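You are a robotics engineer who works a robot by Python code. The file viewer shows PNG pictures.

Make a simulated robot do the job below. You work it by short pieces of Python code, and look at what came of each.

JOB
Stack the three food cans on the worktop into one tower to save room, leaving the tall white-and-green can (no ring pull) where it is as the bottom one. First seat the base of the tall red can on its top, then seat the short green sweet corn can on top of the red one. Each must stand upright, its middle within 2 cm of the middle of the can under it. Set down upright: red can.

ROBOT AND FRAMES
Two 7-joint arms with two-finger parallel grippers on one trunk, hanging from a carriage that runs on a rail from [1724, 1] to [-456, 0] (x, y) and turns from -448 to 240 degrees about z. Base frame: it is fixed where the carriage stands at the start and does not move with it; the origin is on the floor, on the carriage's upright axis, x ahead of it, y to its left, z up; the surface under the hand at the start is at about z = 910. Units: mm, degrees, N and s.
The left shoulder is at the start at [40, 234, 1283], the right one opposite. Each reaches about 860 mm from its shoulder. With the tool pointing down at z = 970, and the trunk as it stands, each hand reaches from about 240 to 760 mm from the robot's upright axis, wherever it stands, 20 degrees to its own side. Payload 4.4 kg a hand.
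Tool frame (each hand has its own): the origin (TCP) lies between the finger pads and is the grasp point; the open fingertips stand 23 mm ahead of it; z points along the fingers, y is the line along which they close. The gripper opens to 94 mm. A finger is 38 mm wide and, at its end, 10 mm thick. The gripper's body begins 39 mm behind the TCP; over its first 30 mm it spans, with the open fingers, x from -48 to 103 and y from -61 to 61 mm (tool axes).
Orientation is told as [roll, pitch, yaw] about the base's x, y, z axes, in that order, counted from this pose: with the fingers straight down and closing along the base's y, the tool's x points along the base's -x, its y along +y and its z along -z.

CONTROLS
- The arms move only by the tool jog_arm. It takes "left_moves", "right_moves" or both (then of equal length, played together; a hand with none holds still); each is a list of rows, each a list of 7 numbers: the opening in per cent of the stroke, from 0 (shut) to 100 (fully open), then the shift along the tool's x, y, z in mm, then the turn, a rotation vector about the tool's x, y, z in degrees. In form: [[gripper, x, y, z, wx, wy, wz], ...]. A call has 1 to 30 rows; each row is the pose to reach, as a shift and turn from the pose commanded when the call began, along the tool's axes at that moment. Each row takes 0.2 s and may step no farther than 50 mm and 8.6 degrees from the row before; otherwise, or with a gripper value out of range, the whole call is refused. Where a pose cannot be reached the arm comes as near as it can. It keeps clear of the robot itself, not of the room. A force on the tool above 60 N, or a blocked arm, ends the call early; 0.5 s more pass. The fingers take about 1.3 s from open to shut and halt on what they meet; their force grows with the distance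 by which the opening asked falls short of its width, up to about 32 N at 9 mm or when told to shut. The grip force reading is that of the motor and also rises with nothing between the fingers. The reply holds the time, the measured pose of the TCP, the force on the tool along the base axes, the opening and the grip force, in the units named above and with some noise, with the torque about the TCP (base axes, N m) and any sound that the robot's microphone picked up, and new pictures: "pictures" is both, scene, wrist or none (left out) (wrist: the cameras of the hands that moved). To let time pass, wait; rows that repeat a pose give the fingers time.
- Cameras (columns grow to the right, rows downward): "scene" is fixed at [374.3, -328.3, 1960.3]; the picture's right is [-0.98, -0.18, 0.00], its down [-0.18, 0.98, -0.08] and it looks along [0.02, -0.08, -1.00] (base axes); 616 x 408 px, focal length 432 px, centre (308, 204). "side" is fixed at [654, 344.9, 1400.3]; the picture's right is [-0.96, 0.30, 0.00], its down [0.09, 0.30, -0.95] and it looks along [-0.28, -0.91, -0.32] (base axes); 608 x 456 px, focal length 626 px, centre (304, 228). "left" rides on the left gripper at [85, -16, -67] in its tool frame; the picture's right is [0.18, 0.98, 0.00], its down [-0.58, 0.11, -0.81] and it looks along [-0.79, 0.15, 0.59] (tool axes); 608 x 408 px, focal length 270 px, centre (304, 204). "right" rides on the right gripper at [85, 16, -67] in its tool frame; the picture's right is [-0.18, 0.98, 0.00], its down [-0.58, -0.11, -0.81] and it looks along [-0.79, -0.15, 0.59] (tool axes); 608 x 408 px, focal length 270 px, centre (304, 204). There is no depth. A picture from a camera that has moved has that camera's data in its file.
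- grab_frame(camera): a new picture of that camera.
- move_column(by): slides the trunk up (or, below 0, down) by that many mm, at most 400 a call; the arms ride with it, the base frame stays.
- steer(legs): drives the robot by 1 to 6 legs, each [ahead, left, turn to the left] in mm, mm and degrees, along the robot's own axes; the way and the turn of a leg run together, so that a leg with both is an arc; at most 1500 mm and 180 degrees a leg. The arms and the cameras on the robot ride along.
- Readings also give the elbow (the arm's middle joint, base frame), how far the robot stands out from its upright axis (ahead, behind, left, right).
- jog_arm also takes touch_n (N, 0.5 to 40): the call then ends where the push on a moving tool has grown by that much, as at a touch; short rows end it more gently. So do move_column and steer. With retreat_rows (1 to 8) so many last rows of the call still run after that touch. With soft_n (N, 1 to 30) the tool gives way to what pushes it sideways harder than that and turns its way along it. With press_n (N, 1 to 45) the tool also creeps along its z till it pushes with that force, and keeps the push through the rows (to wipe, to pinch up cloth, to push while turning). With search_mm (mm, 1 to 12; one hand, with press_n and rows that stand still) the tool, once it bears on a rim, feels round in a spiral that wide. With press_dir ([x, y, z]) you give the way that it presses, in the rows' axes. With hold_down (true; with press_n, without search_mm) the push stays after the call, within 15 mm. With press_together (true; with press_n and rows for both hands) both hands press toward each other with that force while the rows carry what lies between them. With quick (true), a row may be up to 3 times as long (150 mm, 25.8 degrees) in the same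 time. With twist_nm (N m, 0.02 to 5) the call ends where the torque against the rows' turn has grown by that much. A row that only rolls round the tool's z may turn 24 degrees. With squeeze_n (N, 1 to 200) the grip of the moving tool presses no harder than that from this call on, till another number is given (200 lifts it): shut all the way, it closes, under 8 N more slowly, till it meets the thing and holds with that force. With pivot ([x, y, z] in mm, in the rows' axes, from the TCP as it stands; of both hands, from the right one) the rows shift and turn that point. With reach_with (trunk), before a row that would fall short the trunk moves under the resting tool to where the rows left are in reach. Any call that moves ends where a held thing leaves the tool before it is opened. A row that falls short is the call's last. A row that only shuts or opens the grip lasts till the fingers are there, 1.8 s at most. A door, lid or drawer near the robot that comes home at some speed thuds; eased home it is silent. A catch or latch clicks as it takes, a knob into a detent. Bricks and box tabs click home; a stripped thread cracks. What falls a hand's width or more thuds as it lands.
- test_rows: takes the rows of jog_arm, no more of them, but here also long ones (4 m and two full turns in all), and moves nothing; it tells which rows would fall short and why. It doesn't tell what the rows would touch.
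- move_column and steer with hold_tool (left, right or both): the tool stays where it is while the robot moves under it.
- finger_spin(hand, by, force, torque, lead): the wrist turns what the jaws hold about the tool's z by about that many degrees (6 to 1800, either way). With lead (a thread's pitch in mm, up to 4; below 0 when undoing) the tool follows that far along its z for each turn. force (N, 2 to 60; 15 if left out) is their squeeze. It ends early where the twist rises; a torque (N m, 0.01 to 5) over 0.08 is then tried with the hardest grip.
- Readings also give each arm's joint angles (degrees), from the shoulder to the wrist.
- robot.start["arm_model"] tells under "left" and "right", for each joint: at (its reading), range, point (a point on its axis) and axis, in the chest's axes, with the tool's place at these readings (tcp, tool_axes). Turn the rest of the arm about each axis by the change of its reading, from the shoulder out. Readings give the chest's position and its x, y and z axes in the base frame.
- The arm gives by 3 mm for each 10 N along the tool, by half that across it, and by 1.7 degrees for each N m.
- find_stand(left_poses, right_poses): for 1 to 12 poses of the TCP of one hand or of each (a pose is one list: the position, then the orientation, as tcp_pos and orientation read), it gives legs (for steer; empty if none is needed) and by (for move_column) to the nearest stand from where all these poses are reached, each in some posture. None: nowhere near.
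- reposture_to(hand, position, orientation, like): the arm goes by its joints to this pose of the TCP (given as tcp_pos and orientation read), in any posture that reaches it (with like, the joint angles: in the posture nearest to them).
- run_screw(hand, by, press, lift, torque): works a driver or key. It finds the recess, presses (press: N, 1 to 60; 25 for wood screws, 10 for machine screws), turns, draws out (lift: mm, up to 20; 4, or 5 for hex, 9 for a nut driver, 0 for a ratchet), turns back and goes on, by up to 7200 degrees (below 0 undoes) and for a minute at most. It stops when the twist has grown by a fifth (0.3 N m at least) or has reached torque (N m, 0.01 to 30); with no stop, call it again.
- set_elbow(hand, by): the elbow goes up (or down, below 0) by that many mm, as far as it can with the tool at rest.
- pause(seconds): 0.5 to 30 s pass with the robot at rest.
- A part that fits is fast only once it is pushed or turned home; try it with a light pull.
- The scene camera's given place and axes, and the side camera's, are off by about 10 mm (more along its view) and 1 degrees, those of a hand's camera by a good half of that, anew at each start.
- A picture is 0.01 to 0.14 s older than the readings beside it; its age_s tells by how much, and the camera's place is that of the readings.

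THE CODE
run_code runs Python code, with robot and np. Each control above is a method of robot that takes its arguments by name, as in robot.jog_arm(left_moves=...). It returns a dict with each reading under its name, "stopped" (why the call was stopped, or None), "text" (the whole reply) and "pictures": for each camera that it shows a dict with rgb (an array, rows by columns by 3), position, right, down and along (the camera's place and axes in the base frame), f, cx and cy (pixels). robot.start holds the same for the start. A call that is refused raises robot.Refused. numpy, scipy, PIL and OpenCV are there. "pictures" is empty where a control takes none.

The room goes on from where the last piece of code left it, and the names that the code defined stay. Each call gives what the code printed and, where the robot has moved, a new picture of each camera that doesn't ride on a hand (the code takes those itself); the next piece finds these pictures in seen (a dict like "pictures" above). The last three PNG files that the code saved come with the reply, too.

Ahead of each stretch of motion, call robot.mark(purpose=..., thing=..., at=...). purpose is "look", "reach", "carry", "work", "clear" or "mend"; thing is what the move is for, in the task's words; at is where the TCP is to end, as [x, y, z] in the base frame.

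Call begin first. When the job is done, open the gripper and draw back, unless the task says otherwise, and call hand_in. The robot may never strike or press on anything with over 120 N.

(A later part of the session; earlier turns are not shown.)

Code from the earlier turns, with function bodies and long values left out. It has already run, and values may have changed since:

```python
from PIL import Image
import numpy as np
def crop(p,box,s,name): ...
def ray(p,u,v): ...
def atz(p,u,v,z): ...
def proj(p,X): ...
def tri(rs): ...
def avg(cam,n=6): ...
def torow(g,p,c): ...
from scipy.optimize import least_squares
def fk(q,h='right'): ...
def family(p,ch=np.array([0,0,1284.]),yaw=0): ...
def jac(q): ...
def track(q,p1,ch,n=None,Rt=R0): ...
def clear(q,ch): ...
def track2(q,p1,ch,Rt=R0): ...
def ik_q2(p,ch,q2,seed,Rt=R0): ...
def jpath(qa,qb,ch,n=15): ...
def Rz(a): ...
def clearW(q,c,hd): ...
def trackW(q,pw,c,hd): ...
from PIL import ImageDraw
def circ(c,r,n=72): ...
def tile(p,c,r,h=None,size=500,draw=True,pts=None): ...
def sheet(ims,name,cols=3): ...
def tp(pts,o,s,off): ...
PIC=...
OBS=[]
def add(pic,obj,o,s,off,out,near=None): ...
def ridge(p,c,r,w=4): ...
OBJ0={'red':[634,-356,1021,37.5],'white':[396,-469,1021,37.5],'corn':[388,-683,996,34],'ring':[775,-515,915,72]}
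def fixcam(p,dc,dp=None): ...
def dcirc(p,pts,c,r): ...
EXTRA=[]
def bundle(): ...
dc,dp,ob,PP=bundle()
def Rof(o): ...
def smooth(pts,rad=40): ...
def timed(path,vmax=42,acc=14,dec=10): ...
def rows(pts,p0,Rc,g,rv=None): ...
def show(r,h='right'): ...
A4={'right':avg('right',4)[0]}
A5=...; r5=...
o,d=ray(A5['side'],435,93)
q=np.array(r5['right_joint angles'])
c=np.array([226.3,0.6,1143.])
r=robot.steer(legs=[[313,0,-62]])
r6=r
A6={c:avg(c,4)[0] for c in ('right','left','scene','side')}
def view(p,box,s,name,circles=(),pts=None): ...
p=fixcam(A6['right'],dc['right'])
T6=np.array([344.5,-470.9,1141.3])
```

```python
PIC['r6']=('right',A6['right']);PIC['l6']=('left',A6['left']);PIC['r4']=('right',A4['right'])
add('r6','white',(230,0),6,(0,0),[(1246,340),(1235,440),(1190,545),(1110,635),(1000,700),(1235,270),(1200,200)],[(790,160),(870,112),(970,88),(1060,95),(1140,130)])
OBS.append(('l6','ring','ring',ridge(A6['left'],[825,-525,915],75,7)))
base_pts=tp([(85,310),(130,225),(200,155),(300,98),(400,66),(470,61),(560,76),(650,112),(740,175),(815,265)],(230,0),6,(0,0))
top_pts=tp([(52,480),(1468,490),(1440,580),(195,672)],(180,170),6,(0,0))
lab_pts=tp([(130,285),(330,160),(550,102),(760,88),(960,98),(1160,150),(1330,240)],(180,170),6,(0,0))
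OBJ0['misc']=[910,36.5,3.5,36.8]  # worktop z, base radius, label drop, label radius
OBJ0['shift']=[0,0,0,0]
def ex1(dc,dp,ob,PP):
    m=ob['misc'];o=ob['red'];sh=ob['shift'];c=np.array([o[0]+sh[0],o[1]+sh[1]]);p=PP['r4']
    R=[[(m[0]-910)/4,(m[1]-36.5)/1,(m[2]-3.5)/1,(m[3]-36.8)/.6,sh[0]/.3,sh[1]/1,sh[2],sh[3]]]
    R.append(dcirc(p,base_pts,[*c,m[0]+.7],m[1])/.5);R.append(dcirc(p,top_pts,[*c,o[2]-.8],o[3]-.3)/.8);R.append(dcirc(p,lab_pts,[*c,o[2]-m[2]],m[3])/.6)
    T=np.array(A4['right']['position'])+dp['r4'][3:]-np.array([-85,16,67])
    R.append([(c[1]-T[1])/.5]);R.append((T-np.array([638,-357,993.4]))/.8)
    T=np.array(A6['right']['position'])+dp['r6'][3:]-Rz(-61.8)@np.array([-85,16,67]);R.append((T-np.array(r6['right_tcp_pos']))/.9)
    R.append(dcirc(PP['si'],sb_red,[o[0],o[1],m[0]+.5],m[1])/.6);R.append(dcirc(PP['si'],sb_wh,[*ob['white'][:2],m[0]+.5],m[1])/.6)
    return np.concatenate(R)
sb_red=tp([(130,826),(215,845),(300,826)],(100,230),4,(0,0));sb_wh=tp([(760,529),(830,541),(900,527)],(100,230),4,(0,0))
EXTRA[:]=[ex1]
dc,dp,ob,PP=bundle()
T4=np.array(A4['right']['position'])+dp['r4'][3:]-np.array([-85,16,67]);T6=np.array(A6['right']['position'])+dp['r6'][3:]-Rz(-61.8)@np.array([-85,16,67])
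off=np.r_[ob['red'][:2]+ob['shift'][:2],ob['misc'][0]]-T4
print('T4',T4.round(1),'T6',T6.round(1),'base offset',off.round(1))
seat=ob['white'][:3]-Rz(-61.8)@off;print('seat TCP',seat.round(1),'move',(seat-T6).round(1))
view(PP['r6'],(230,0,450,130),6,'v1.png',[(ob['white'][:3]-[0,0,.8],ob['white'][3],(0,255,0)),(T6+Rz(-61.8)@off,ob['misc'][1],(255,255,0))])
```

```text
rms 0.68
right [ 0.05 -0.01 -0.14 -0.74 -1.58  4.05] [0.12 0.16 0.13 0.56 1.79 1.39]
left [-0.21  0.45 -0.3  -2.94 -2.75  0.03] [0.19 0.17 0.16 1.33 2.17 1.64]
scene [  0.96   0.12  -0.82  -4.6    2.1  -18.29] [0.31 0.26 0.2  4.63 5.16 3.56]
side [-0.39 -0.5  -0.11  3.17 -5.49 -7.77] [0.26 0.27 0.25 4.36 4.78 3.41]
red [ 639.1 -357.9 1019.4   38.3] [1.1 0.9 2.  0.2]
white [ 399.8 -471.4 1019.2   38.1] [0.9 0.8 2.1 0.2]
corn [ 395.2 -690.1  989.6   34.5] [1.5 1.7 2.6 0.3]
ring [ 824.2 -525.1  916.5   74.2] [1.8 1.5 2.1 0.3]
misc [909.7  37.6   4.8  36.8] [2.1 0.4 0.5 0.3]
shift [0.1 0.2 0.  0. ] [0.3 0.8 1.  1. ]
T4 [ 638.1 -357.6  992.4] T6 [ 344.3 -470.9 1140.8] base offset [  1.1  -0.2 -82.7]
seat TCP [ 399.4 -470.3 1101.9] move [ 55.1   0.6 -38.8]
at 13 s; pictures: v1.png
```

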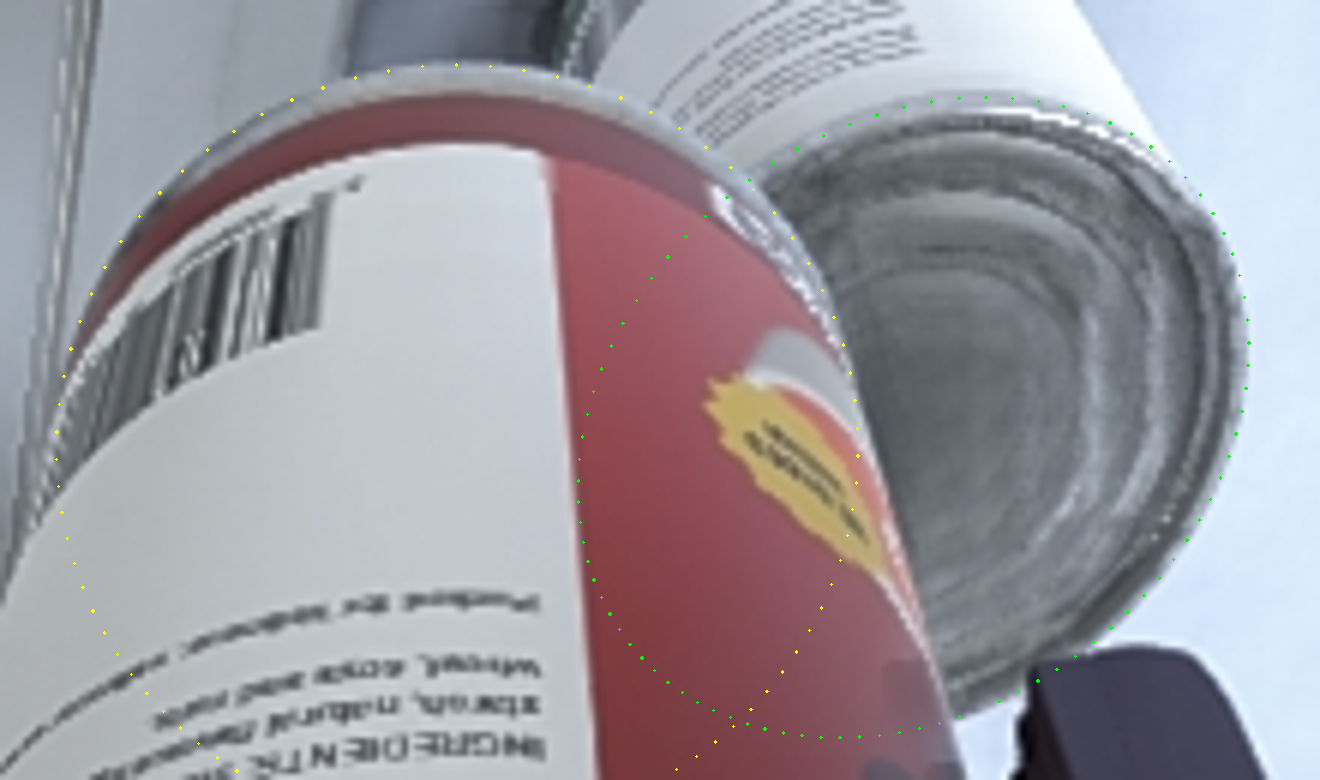

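```python
robot.mark(purpose='carry',thing='tall red can',at=[399.4,-470.3,1102])
Rc=Rof([0,0,-61.8]);p0=T6.copy();H=seat+[0,0,7]
pts=timed(smooth([p0,[H[0],H[1],1128],H],16),vmax=24,acc=9,dec=7);print(pts.round())
r=robot.jog_arm(right_moves=rows(pts,p0,Rc,60));show(r);r7=r
A7={c:avg(c,6)[0] for c in ('right',)}
p=fixcam(A7['right'],dc['right']);T7=np.array(A7['right']['position'])-Rz(-61.8)@np.array([-85,16,67]);print(T7)
view(p,(220,0,390,80),8,'v1.png',[(ob['white'][:3]-[0,0,.8],ob['white'][3],(0,255,0))])
view(p,(220,0,390,80),8,'v2.png')
```

```text
[[ 352. -471. 1139.]
 [ 366. -471. 1136.]
 [ 386. -470. 1131.]
 [ 397. -470. 1122.]
 [ 399. -470. 1112.]
 [ 399. -470. 1109.]]
t 15.5 stopped None
   tcp_pos [400.2, -472.7, 1109.3]
   orientation [0.0, 0.0, -61.8]
   force [-0.2, 0.6, -3.9]
   wrist_torque [0.01, -0.02, -0.01]
   width 74.6
   gripper_force 31.8
   joint angles [-22.1, 127.6, 30.7, 127.8, 120.2, -72.2, 50.2]
   elbow [98.1, -385.2, 1355.8]
   [479.5, -0.3, -61.7] [482.8, -0.8, 1142.1]
[ 400.36595978 -473.27160566 1109.2       ]
at 16 s; pictures: scene, side, v1.png, v2.png
```

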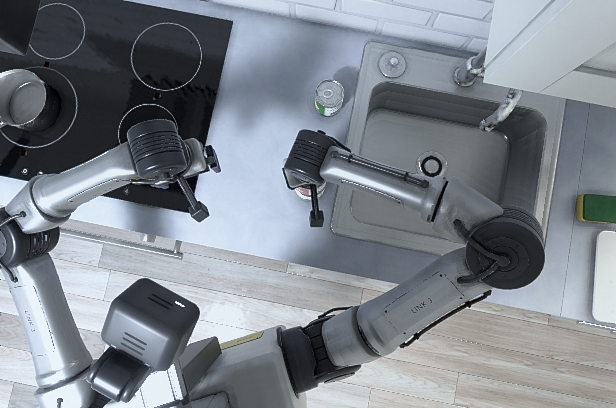

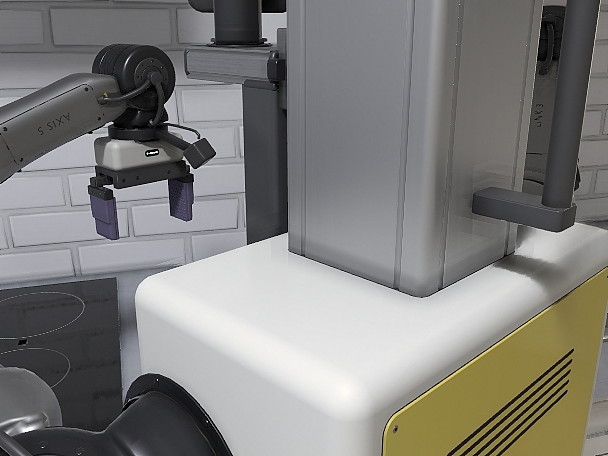

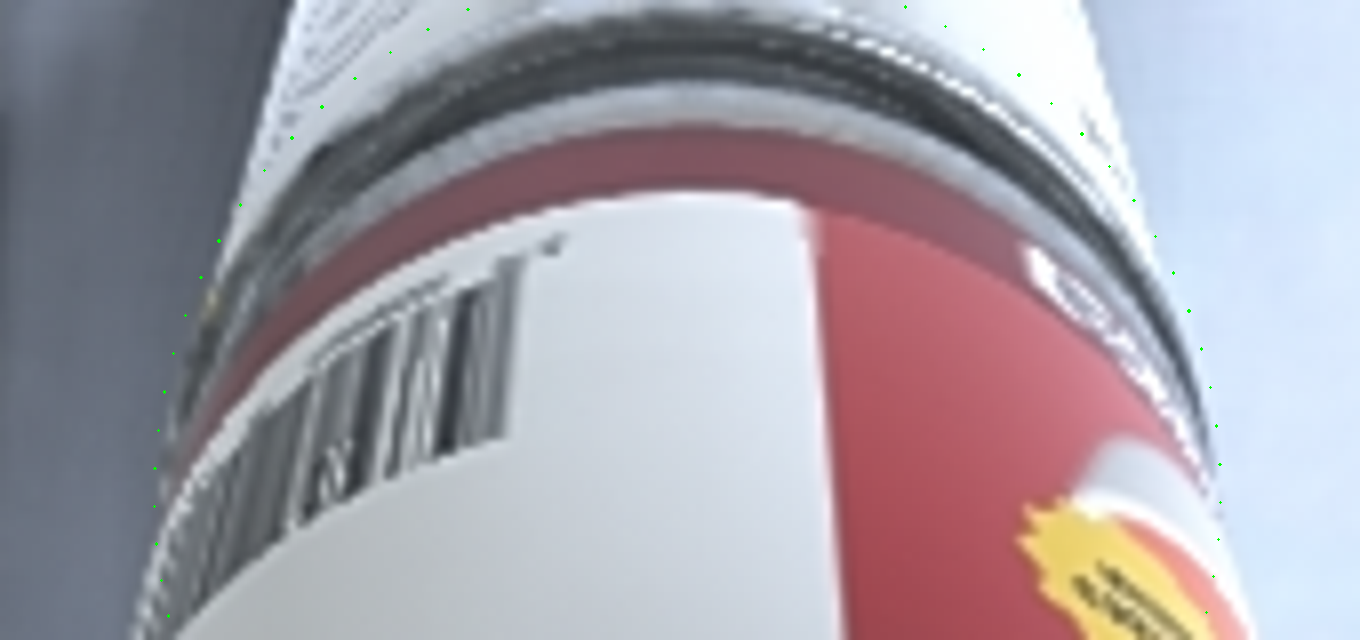

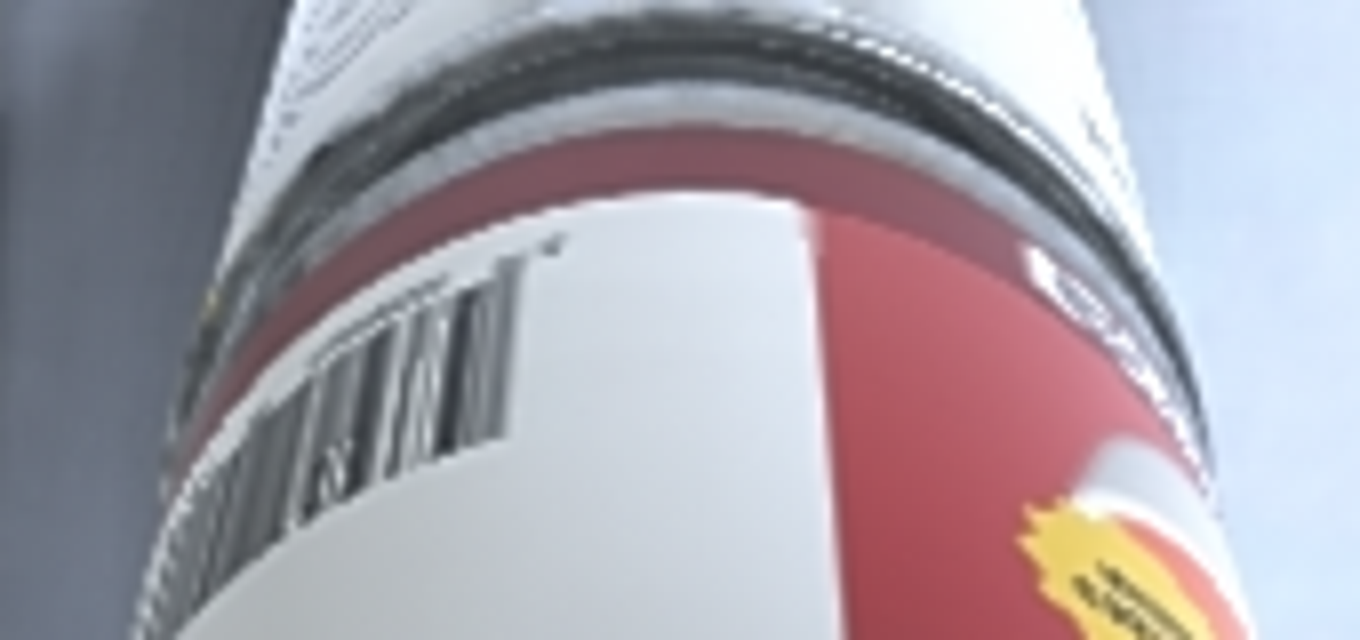

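```python
wp_=tp([(165,430),(200,310),(300,165),(420,80),(550,25),(680,4),(830,14),(960,62),(1080,160),(1170,300),(1212,430)],(220,0),8,(0,0))
p=fixcam(A7['right'],dc['right'])
sw=least_squares(lambda x:dcirc(p,wp_,[x[0],x[1],1019.2-2],37.8),[400,-471]);
sb=least_squares(lambda x:dcirc(p,base_pts,[x[0],x[1],T7[2]-82.7+.7],37.6),[400,-471])
dxy=sw.x-sb.x;print(sw.x,sb.x,dxy,np.abs(sw.fun).max(),np.abs(sb.fun).max())
if np.linalg.norm(dxy)<4:
    p0=np.zeros(3);pts=[np.r_[dxy,-z] for z in (3,5.5,7.5,9,10.5,12,13.5,15)]
    r=robot.jog_arm(right_moves=rows(pts,p0,Rc,60),touch_n=5);show(r);r8=r
    A8={c:avg(c,4)[0] for c in ('right',)};view(A8['right'],(220,0,390,80),8,'v1.png');crop(A8['right'],(0,0,608,408),2,'v2.png');print(A8['right']['position'])
```

```text
[ 400.53012399 -473.01300419] [ 400.89644383 -474.02421533] [-0.36631984  1.01121114] 1.3059662212640326 0.45221281654301687
t 16.9 stopped stopped in row 4 (right hand): the force on the tool changed by as much as was asked; the commanded pose now lies on the row's line, as far along as the tool got
   tcp_pos [398.7, -472.5, 1103.8]
   orientation [0.0, 0.0, -61.8]
   force [0.2, -1.0, -2.8]
   wrist_torque [0.01, -0.01, -0.05]
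   width 74.6
   gripper_force 32.2
   joint angles [-22.3, 127.4, 30.3, 128.4, 119.4, -71.5, 50.6]
   elbow [95.6, -385.4, 1355.6]
   [479.5, -0.3, -61.7] [482.7, -0.9, 1142.1]
[ 374.1 -389.  1170.3]
at 17 s; pictures: scene, side, v1.png, v2.png
```

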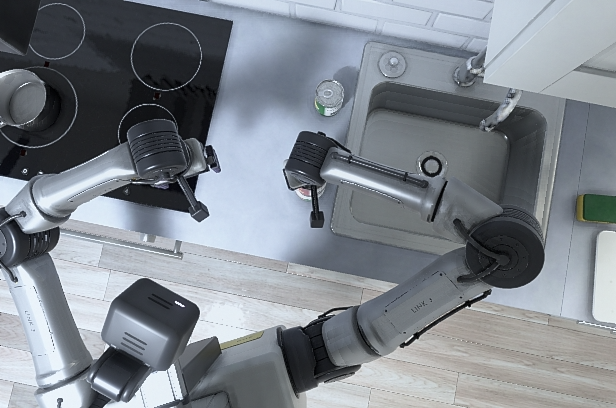

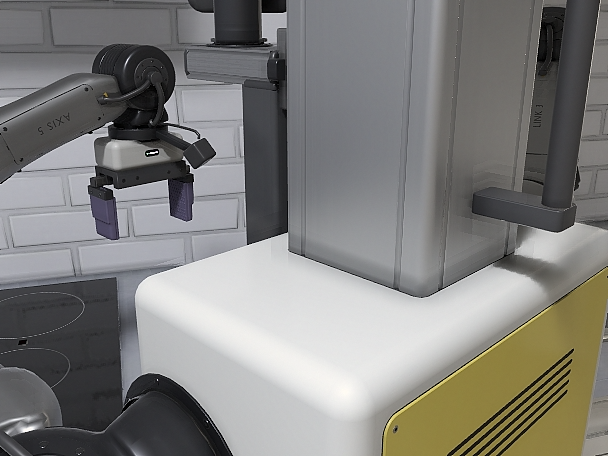

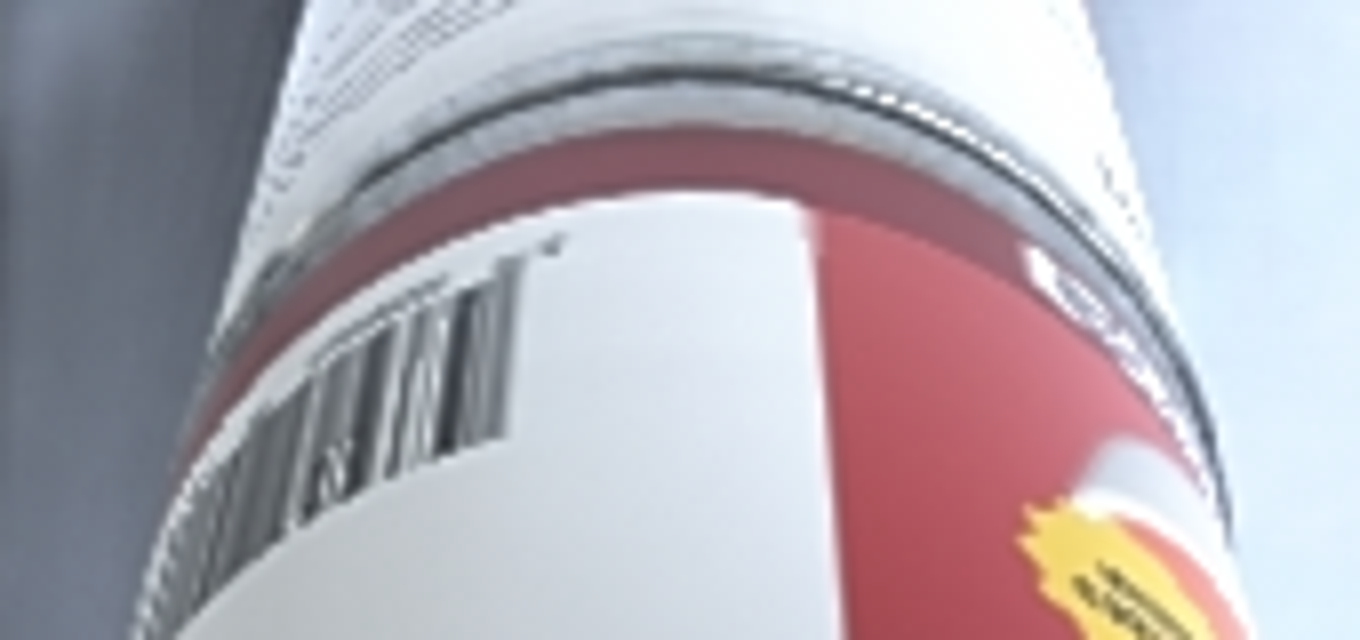

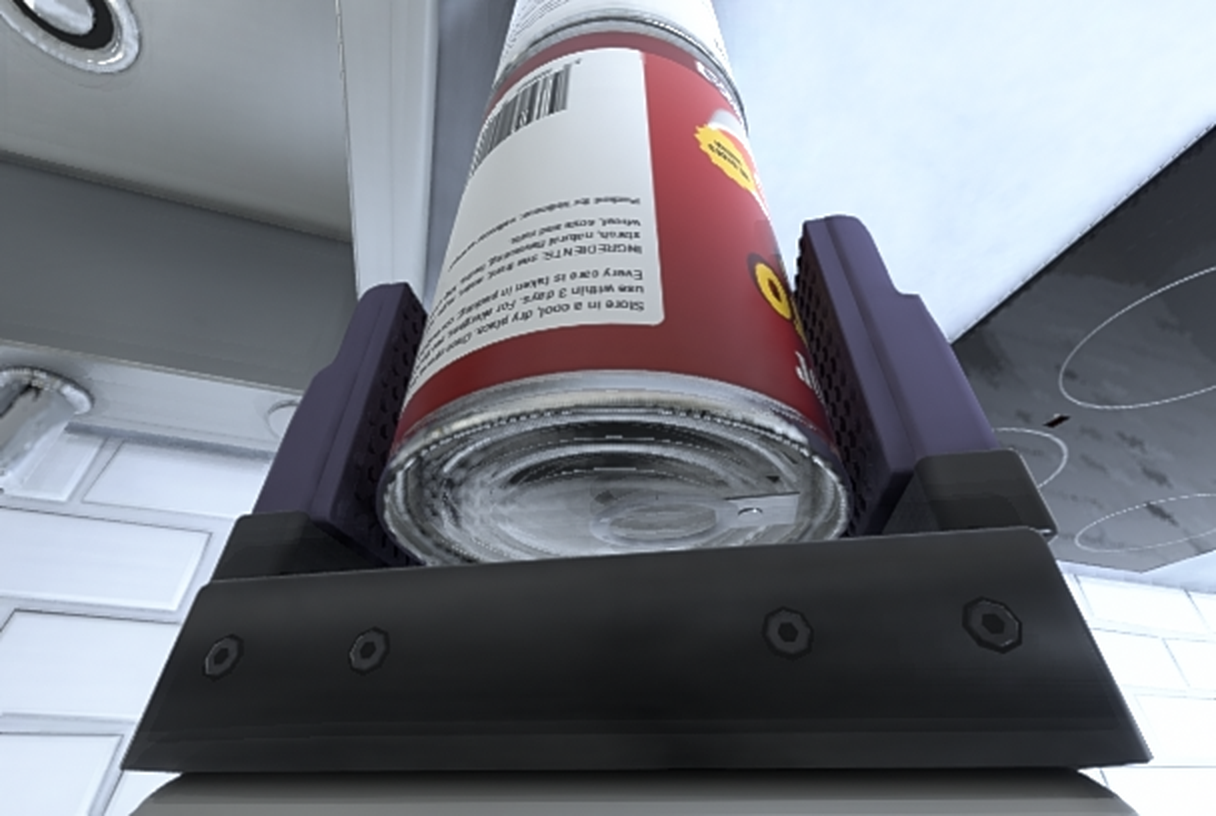

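```python
robot.mark(purpose='clear',thing='tall red can',at=[399.6,-471.8,1178])
rw=[[60,0,0.4,0.8,0,0,0],[100,0,0.4,0.8,0,0,0]]+[[100,0,0.4,-z,0,0,0] for z in (9,27,50,68,75)]
r=robot.jog_arm(right_moves=rw);show(r);r9=r
A9={c:avg(c,4)[0] for c in ('right',)};p=fixcam(A9['right'],dc['right']);print(A9['right']['position'])
view(p,(150,0,450,260),4,'v1.png',[(np.r_[ob['white'][:2],1129],38.2,(0,255,0)),(ob['corn'][:3],34.5,(255,255,0))])
```

```text
t 19.3 stopped None
   tcp_pos [400.5, -468.2, 1179.2]
   orientation [0.0, 0.0, -61.8]
   force [0.7, -0.1, 0.3]
   wrist_torque [-0.03, -0.02, -0.01]
   width 93.9
   gripper_force 0.0
   joint angles [-16.0, 129.3, 34.1, 122.4, 128.5, -80.3, 46.4]
   elbow [96.7, -358.7, 1376.7]
   [479.5, -0.3, -61.7] [482.7, -1.1, 1142.1]
[ 373.2 -387.7 1245.6]
at 19 s; pictures: scene, side, v1.png
```

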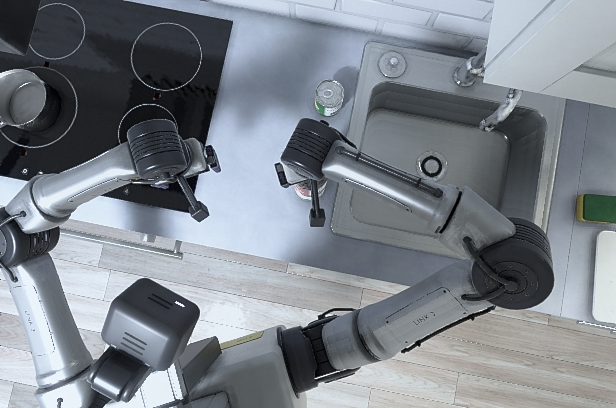

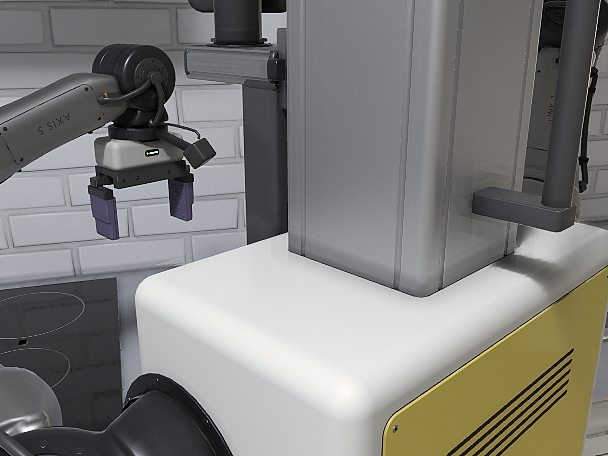

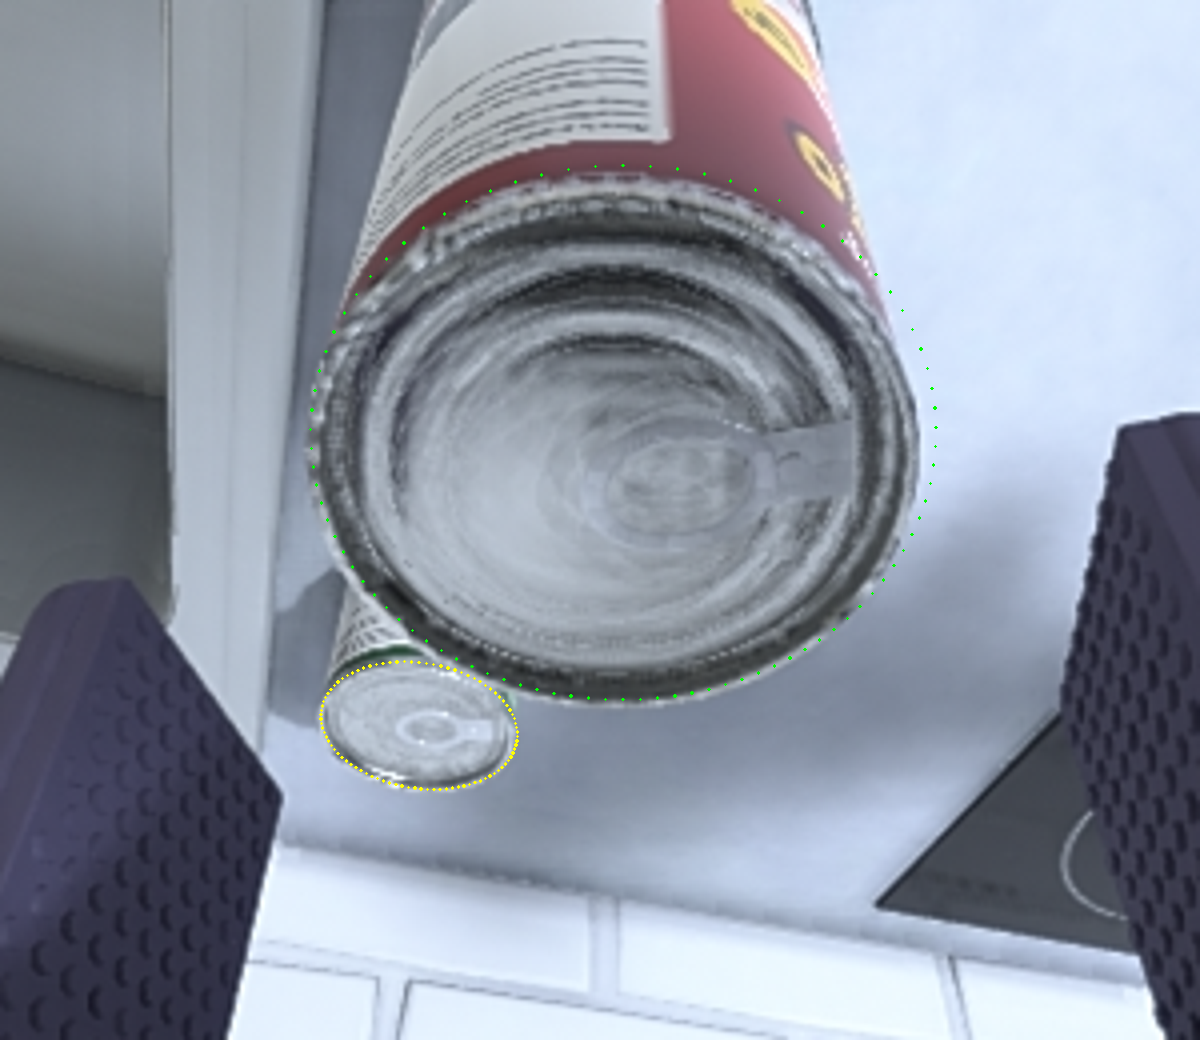

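```python
G2=np.array([395,-690,965.]);robot.mark(purpose='reach',thing='short green sweet corn can',at=list(G2))
p0=np.array([399.8,-470.7,1178.6])
pts=timed(smooth([p0,[G2[0],G2[1],1160],G2],100),vmax=44,acc=14,dec=9);print(pts.round())
rw=rows(pts,p0,Rc,100);t=robot.test_rows(right_moves=rw)['text'];print(t)
qq=np.array(r9['right_joint angles']);c=np.array([482.7,-0.9,1142.1]);CC=[]
for x in pts:
    qq,E,er,Cc=trackW(qq,x,c,-61.8);CC.append(Cc)
print(qq.round(),E.round(),np.min(CC,0).round())
if t.startswith('every') and np.min(CC)>40:
    r=robot.jog_arm(right_moves=rw);show(r);r10=r
    A10={c:avg(c,4)[0] for c in ('right',)};p=fixcam(A10['right'],dc['right']);print(A10['right']['position'])
    view(p,(150,0,450,300),4,'v1.png',[(ob['corn'][:3]-[0,0,.8],34.3,(0,255,0)),(np.r_[ob['corn'][:2],910.4],33.7,(0,255,0))])
```

```text
[[ 400. -483. 1178.]
 [ 399. -509. 1175.]
 [ 398. -546. 1172.]
 [ 397. -586. 1169.]
 [ 396. -625. 1162.]
 [ 396. -660. 1142.]
 [ 395. -682. 1110.]
 [ 395. -690. 1071.]
 [ 395. -690. 1033.]
 [ 395. -690. 1004.]
 [ 395. -690.  983.]
 [ 395. -690.  970.]
 [ 395. -690.  965.]]
every row is in reach
[-57. 135.  32.  87. 118. -61.  22.] [ 187. -483. 1272.] [103.  72.]
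t 22.2 stopped None
   tcp_pos [395.7, -689.5, 964.0]
   orientation [0.0, 0.0, -61.8]
   force [-0.5, -0.2, 0.3]
   wrist_torque [0.0, -0.01, 0.02]
   width 93.9
   gripper_force 0.1
   joint angles [-57.0, 135.2, 31.6, 86.5, 118.6, -60.8, 22.0]
   elbow [189.3, -481.9, 1270.2]
   [479.5, -0.3, -61.7] [482.7, -1.0, 1142.1]
[ 370.  -609.2 1030.3]
at 22 s; pictures: scene, side, v1.png
```

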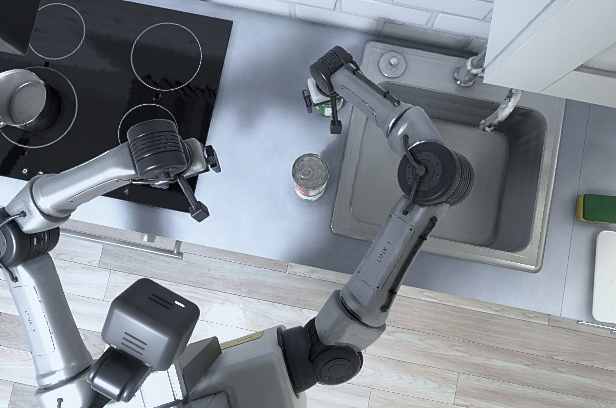

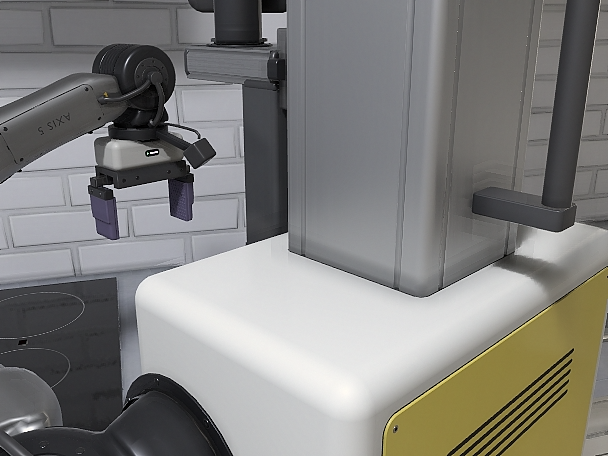

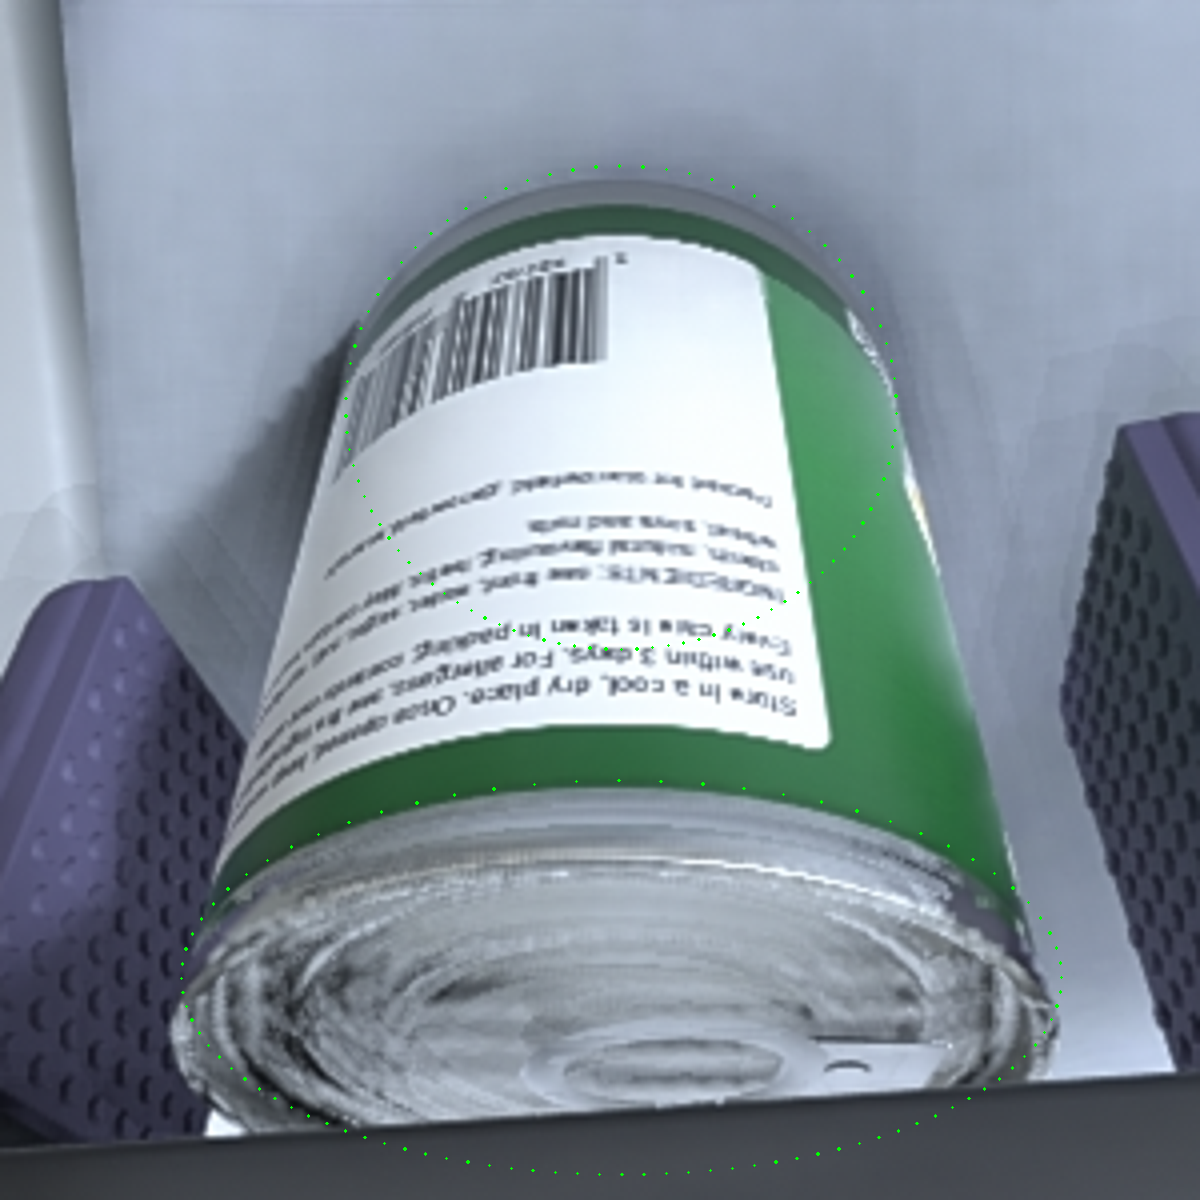

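```python
r=robot.jog_arm(right_moves=[[52,0,0,0,0,0,0]]);show(r);r11=r
A11={c:avg(c,4)[0] for c in ('right','scene')}
camoff=Rz(-61.8)@np.array([-85,16,67])
T11=np.mean([r10['right_tcp_pos'],r11['right_tcp_pos'],A10['right']['position']-camoff,A11['right']['position']-camoff],0);print(T11)
# red top from the retreat picture
p=fixcam(A9['right'],dc['right'])
rp=tp([(306,450),(325,535),(390,622),(500,686),(620,708),(740,686),(850,617),(905,535),(921,450),(905,365)],(150,0),4,(0,0))
s=least_squares(lambda x:dcirc(p,rp,x,38.0),[400,-471,1130]);print('red top',s.x,np.abs(s.fun).max())
RT=np.array([s.x[0],s.x[1],1131.])
H2=np.r_[RT[:2]-(Rz(-61.8)@[1.0,0,0])[:2],1131+53+9];print(H2)
pts=timed(smooth([T11,[T11[0],T11[1],1226],[H2[0],H2[1],1218],H2],[120,22]),vmax=40,acc=10,dec=7);print(pts.round())
rw=rows(pts,T11,Rc,52);t=robot.test_rows(right_moves=rw)['text'];print(t)
qq=np.array(r11['right_joint angles']);CC=[]
for x in pts:
    qq,E,er,Cc=trackW(qq,x,c,-61.8);CC.append(Cc)
print(qq.round(),E.round(),np.min(CC,0).round())
if 60<r11['right_width']<74 and r11['right_gripper_force']>15 and t.startswith('every') and np.min(CC)>40 and np.linalg.norm(RT[:2]-[399.5,-472])<4:
    robot.mark(purpose='carry',thing='short green sweet corn can',at=[float(H2[0]),float(H2[1]),1184])
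    r=robot.jog_arm(right_moves=rw);show(r);r12=r
    A12={k:avg(k,6)[0] for k in ('right',)};p=fixcam(A12['right'],dc['right']);print(A12['right']['position']-camoff)
    view(p,(200,0,410,130),6,'v1.png',[(RT-[0,0,.8],38,(0,255,0))]);crop(A12['right'],(0,0,608,408),2,'v2.png')
```

```text
t 23.2 stopped None
   tcp_pos [395.9, -689.8, 964.4]
   orientation [0.0, -0.1, -61.8]
   force [-0.5, -1.0, -0.3]
   wrist_torque [0.0, 0.03, -0.01]
   width 67.4
   gripper_force 32.2
   joint angles [-56.9, 135.2, 31.6, 86.5, 118.6, -60.8, 22.0]
   elbow [189.3, -481.9, 1270.2]
   [479.5, -0.3, -61.7] [482.7, -1.1, 1142.1]
[ 395.98297989 -690.71080283  963.825     ]
red top [ 399.369421   -473.5256346  1129.00828934] 0.5353410301881156
[ 398.89687024 -472.64433115 1193.        ]
[[ 396. -691.  973.]
 [ 396. -691.  993.]
 [ 396. -691. 1022.]
 [ 396. -691. 1060.]
 [ 396. -691. 1099.]
 [ 396. -689. 1137.]
 [ 396. -678. 1174.]
 [ 396. -654. 1203.]
 [ 397. -619. 1219.]
 [ 397. -581. 1222.]
 [ 398. -543. 1221.]
 [ 398. -512. 1219.]
 [ 399. -488. 1218.]
 [ 399. -475. 1208.]
 [ 399. -473. 1197.]
 [ 399. -473. 1193.]]
every row is in reach
[-15. 130.  34. 121. 130. -82.  45.] [  94. -357. 1380.] [105.  51.]
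t 26.7 stopped None
   tcp_pos [397.8, -474.2, 1194.3]
   orientation [0.0, 0.0, -61.8]
   force [0.0, -0.6, -3.8]
   wrist_torque [0.01, 0.01, 0.0]
   width 67.4
   gripper_force 32.0
   joint angles [-14.7, 129.7, 34.2, 120.3, 130.0, -82.4, 44.8]
   elbow [94.0, -354.6, 1383.0]
   [479.5, -0.3, -61.7] [482.8, -0.8, 1142.1]
[ 397.46595978 -473.97160566 1194.6       ]
at 27 s; pictures: scene, side, v1.png, v2.png
```

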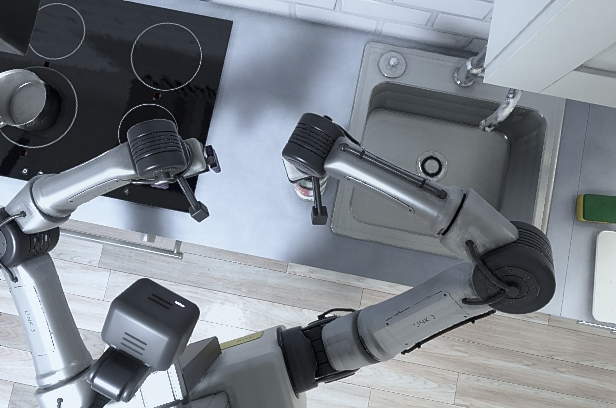

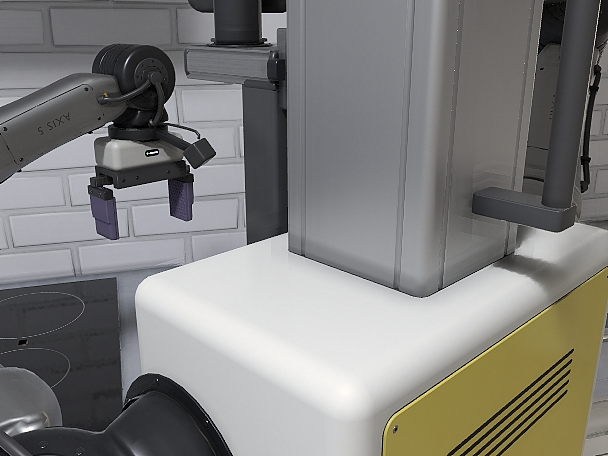

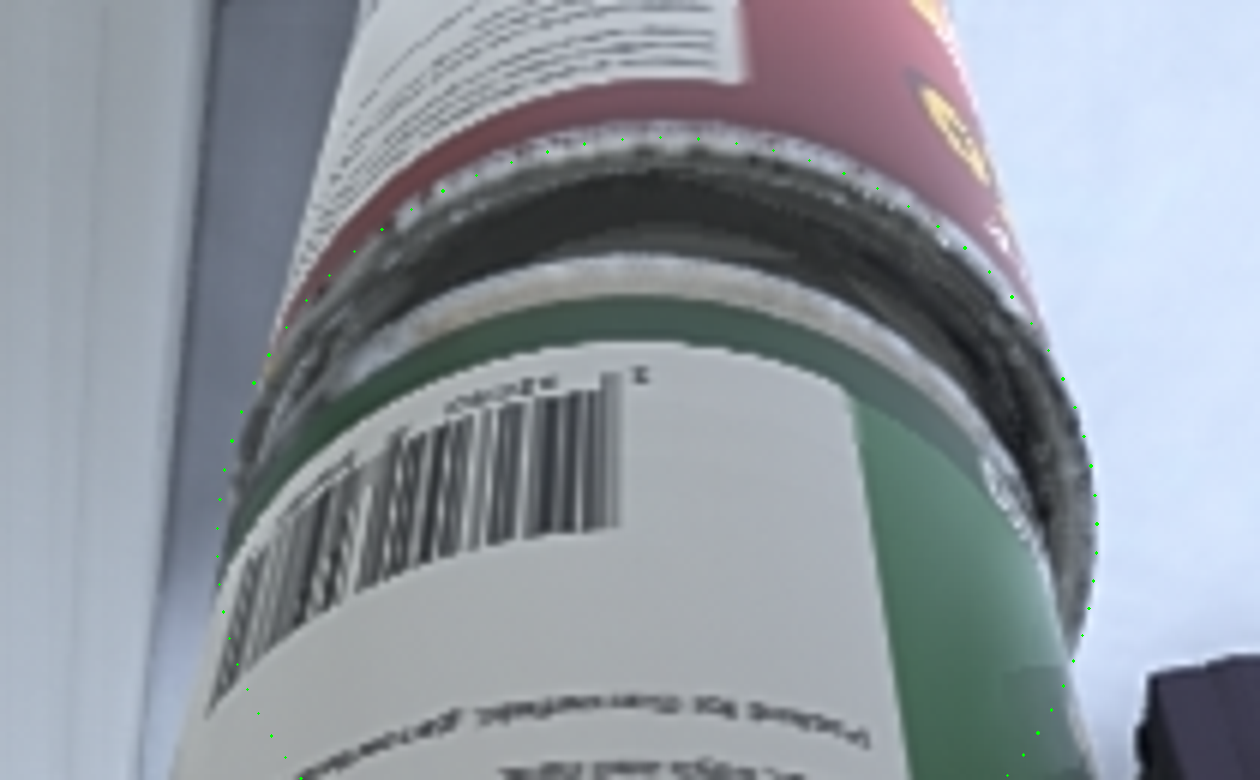

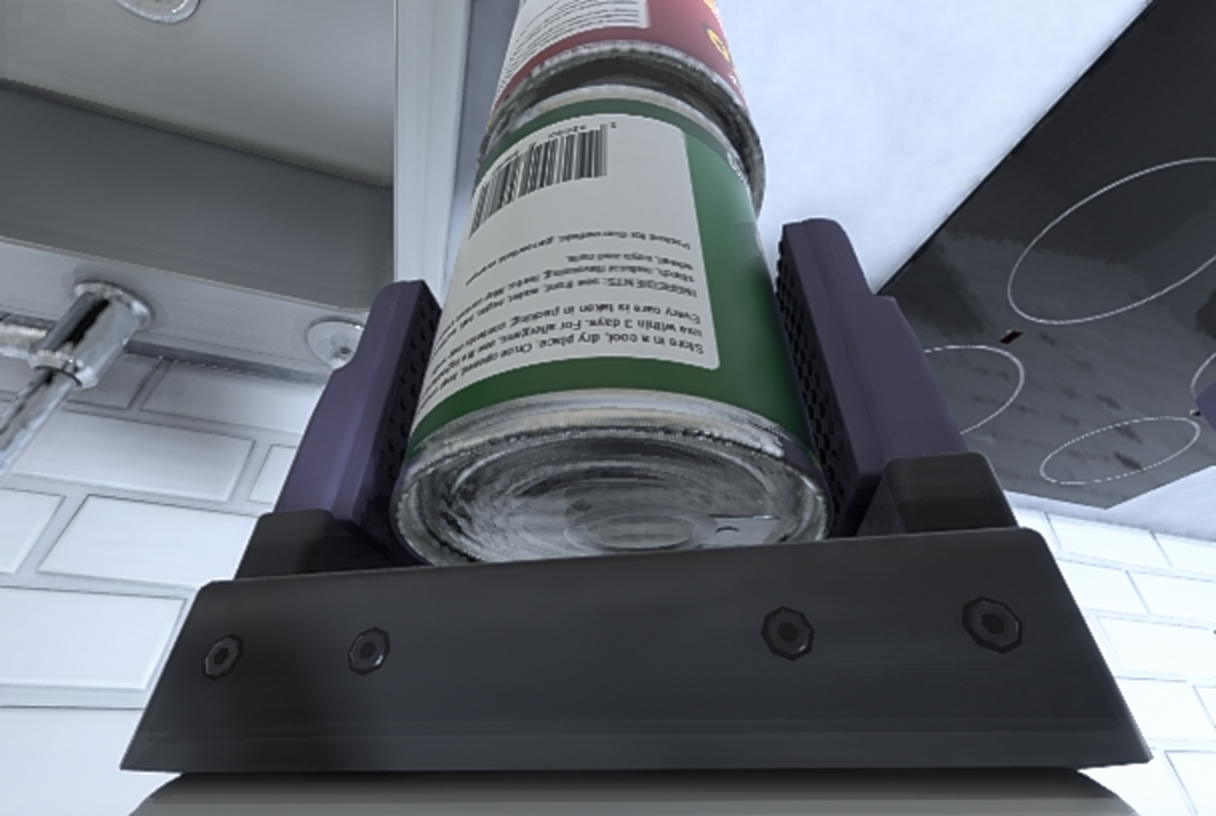

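```python
p=fixcam(A12['right'],dc['right']);T12=A12['right']['position']-camoff
lab=tp([(290,335),(400,203),(520,140),(660,118),(800,135),(930,205),(1020,305)],(200,0),6,(0,0))
out=tp([(232,480),(1097,520),(1085,430),(1085,620)],(200,0),6,(0,0))
cb=tp([(260,470),(340,365),(440,297),(540,263),(640,252),(760,266),(870,318),(970,410),(1040,530)],(200,0),6,(0,0))
zt=1130.3
sw=least_squares(lambda x:np.r_[dcirc(p,lab,[*x,zt-4.8],36.8),dcirc(p,out,[*x,zt-.8],37.9)],[400,-471])
sb=least_squares(lambda x:dcirc(p,cb,[x[0],x[1],T12[2]-53+.7],x[2]),[400,-471,33.5])
dxy=sw.x-sb.x[:2];print(sw.x,sb.x,dxy,np.abs(sw.fun).max(),np.abs(sb.fun).max())
if np.linalg.norm(dxy)<5:
    pts=[np.r_[dxy*f,-z] for f,z in ((.7,3),(1,6.5),(1,9),(1,10.5),(1,12),(1,13.5),(1,15),(1,16.5),(1,18),(1,19.5))]
    r=robot.jog_arm(right_moves=rows(pts,np.zeros(3),Rc,52),touch_n=5);show(r);r13=r
    A13={k:avg(k,4)[0] for k in ('right',)};view(A13['right'],(200,0,410,130),6,'v1.png');print(A13['right']['position']-camoff)
```

```text
[ 399.41074981 -472.70778892] [ 396.9630629  -471.94693063   33.39772554] [ 2.44768691 -0.76085829] 1.1872134227704287 0.8382352956109425
t 28.6 stopped stopped in row 7 (right hand): the force on the tool changed by as much as was asked; the commanded pose now lies on the row's line, as far along as the tool got
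   tcp_pos [400.2, -472.1, 1184.6]
   orientation [0.0, 0.0, -61.8]
   force [0.8, 0.4, -3.4]
   wrist_torque [-0.03, 0.02, 0.01]
   width 67.4
   gripper_force 31.6
   joint angles [-16.4, 129.2, 34.7, 121.4, 128.6, -81.2, 46.0]
   elbow [92.7, -359.1, 1376.2]
   [479.6, -0.3, -61.7] [483.7, 0.7, 1144.9]
[ 401.16595978 -473.87160566 1183.3       ]
at 29 s; pictures: scene, side, v1.png
```

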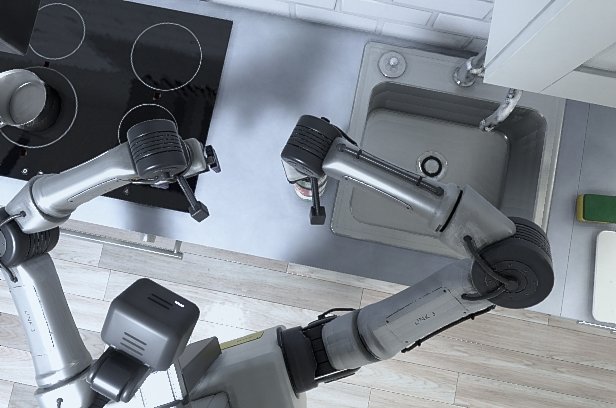

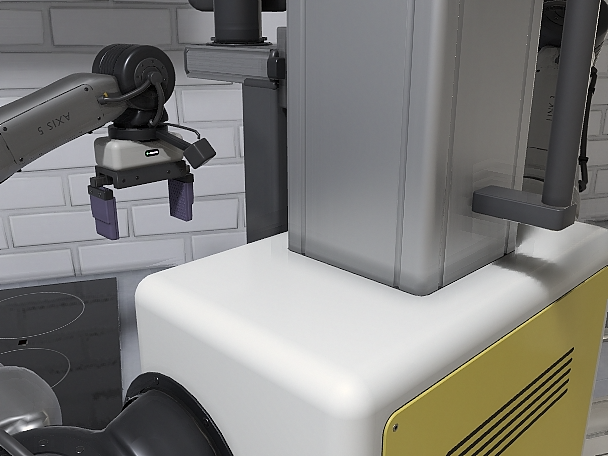

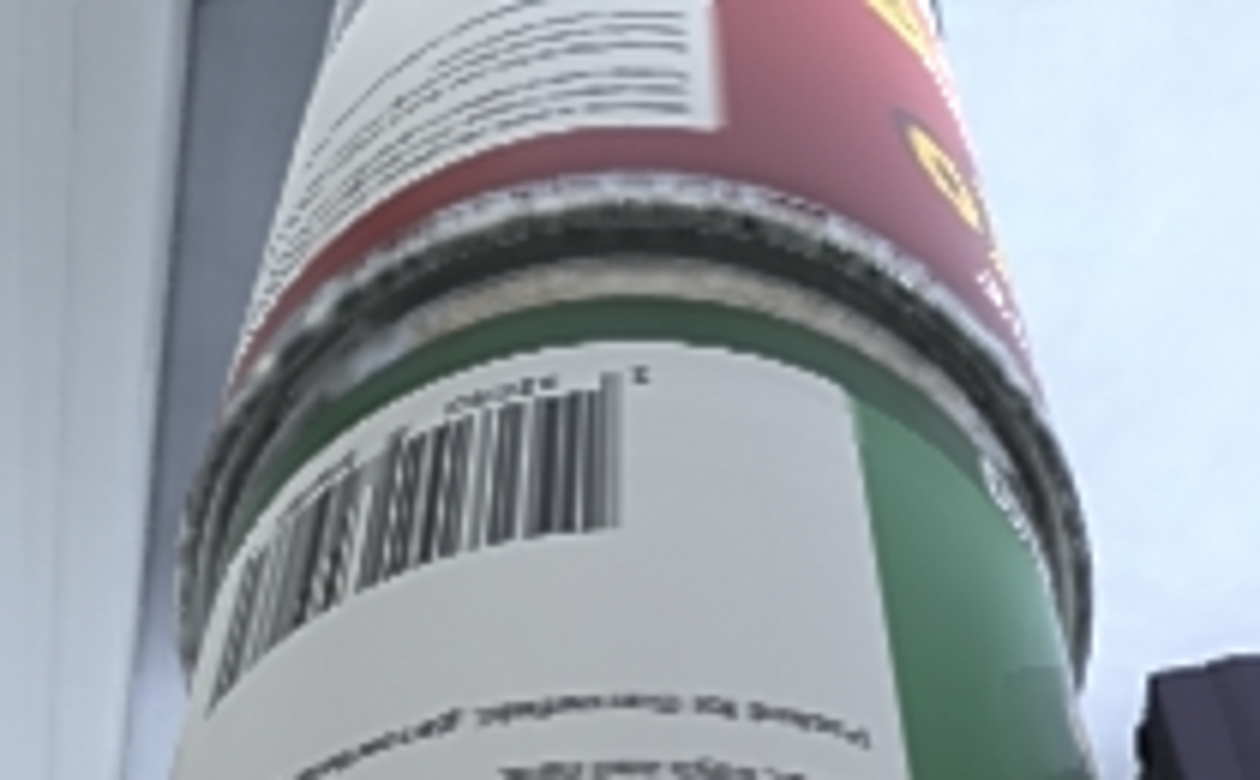

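```python
r=robot.jog_arm(right_moves=[[52,0,0,1.2,0,0,0],[52,0,0,2,0,0,0]]);show(r);r14=r
A14={k:avg(k,4)[0] for k in ('right',)};view(A14['right'],(200,0,410,130),6,'v1.png');print(A14['right']['position']-camoff)
```

```text
t 29.0 stopped None
   tcp_pos [400.3, -472.9, 1183.7]
   orientation [-0.1, -0.1, -61.8]
   force [-1.1, -0.8, -0.3]
   wrist_torque [-0.03, 0.02, -0.02]
   width 67.4
   gripper_force 32.1
   joint angles [-16.5, 129.3, 34.7, 121.5, 128.6, -81.1, 46.1]
   elbow [94.8, -362.0, 1376.8]
   [479.5, -0.3, -61.7] [483.5, 0.6, 1145.1]
[ 400.06595978 -474.17160566 1184.        ]
at 29 s; pictures: scene, side, v1.png
```

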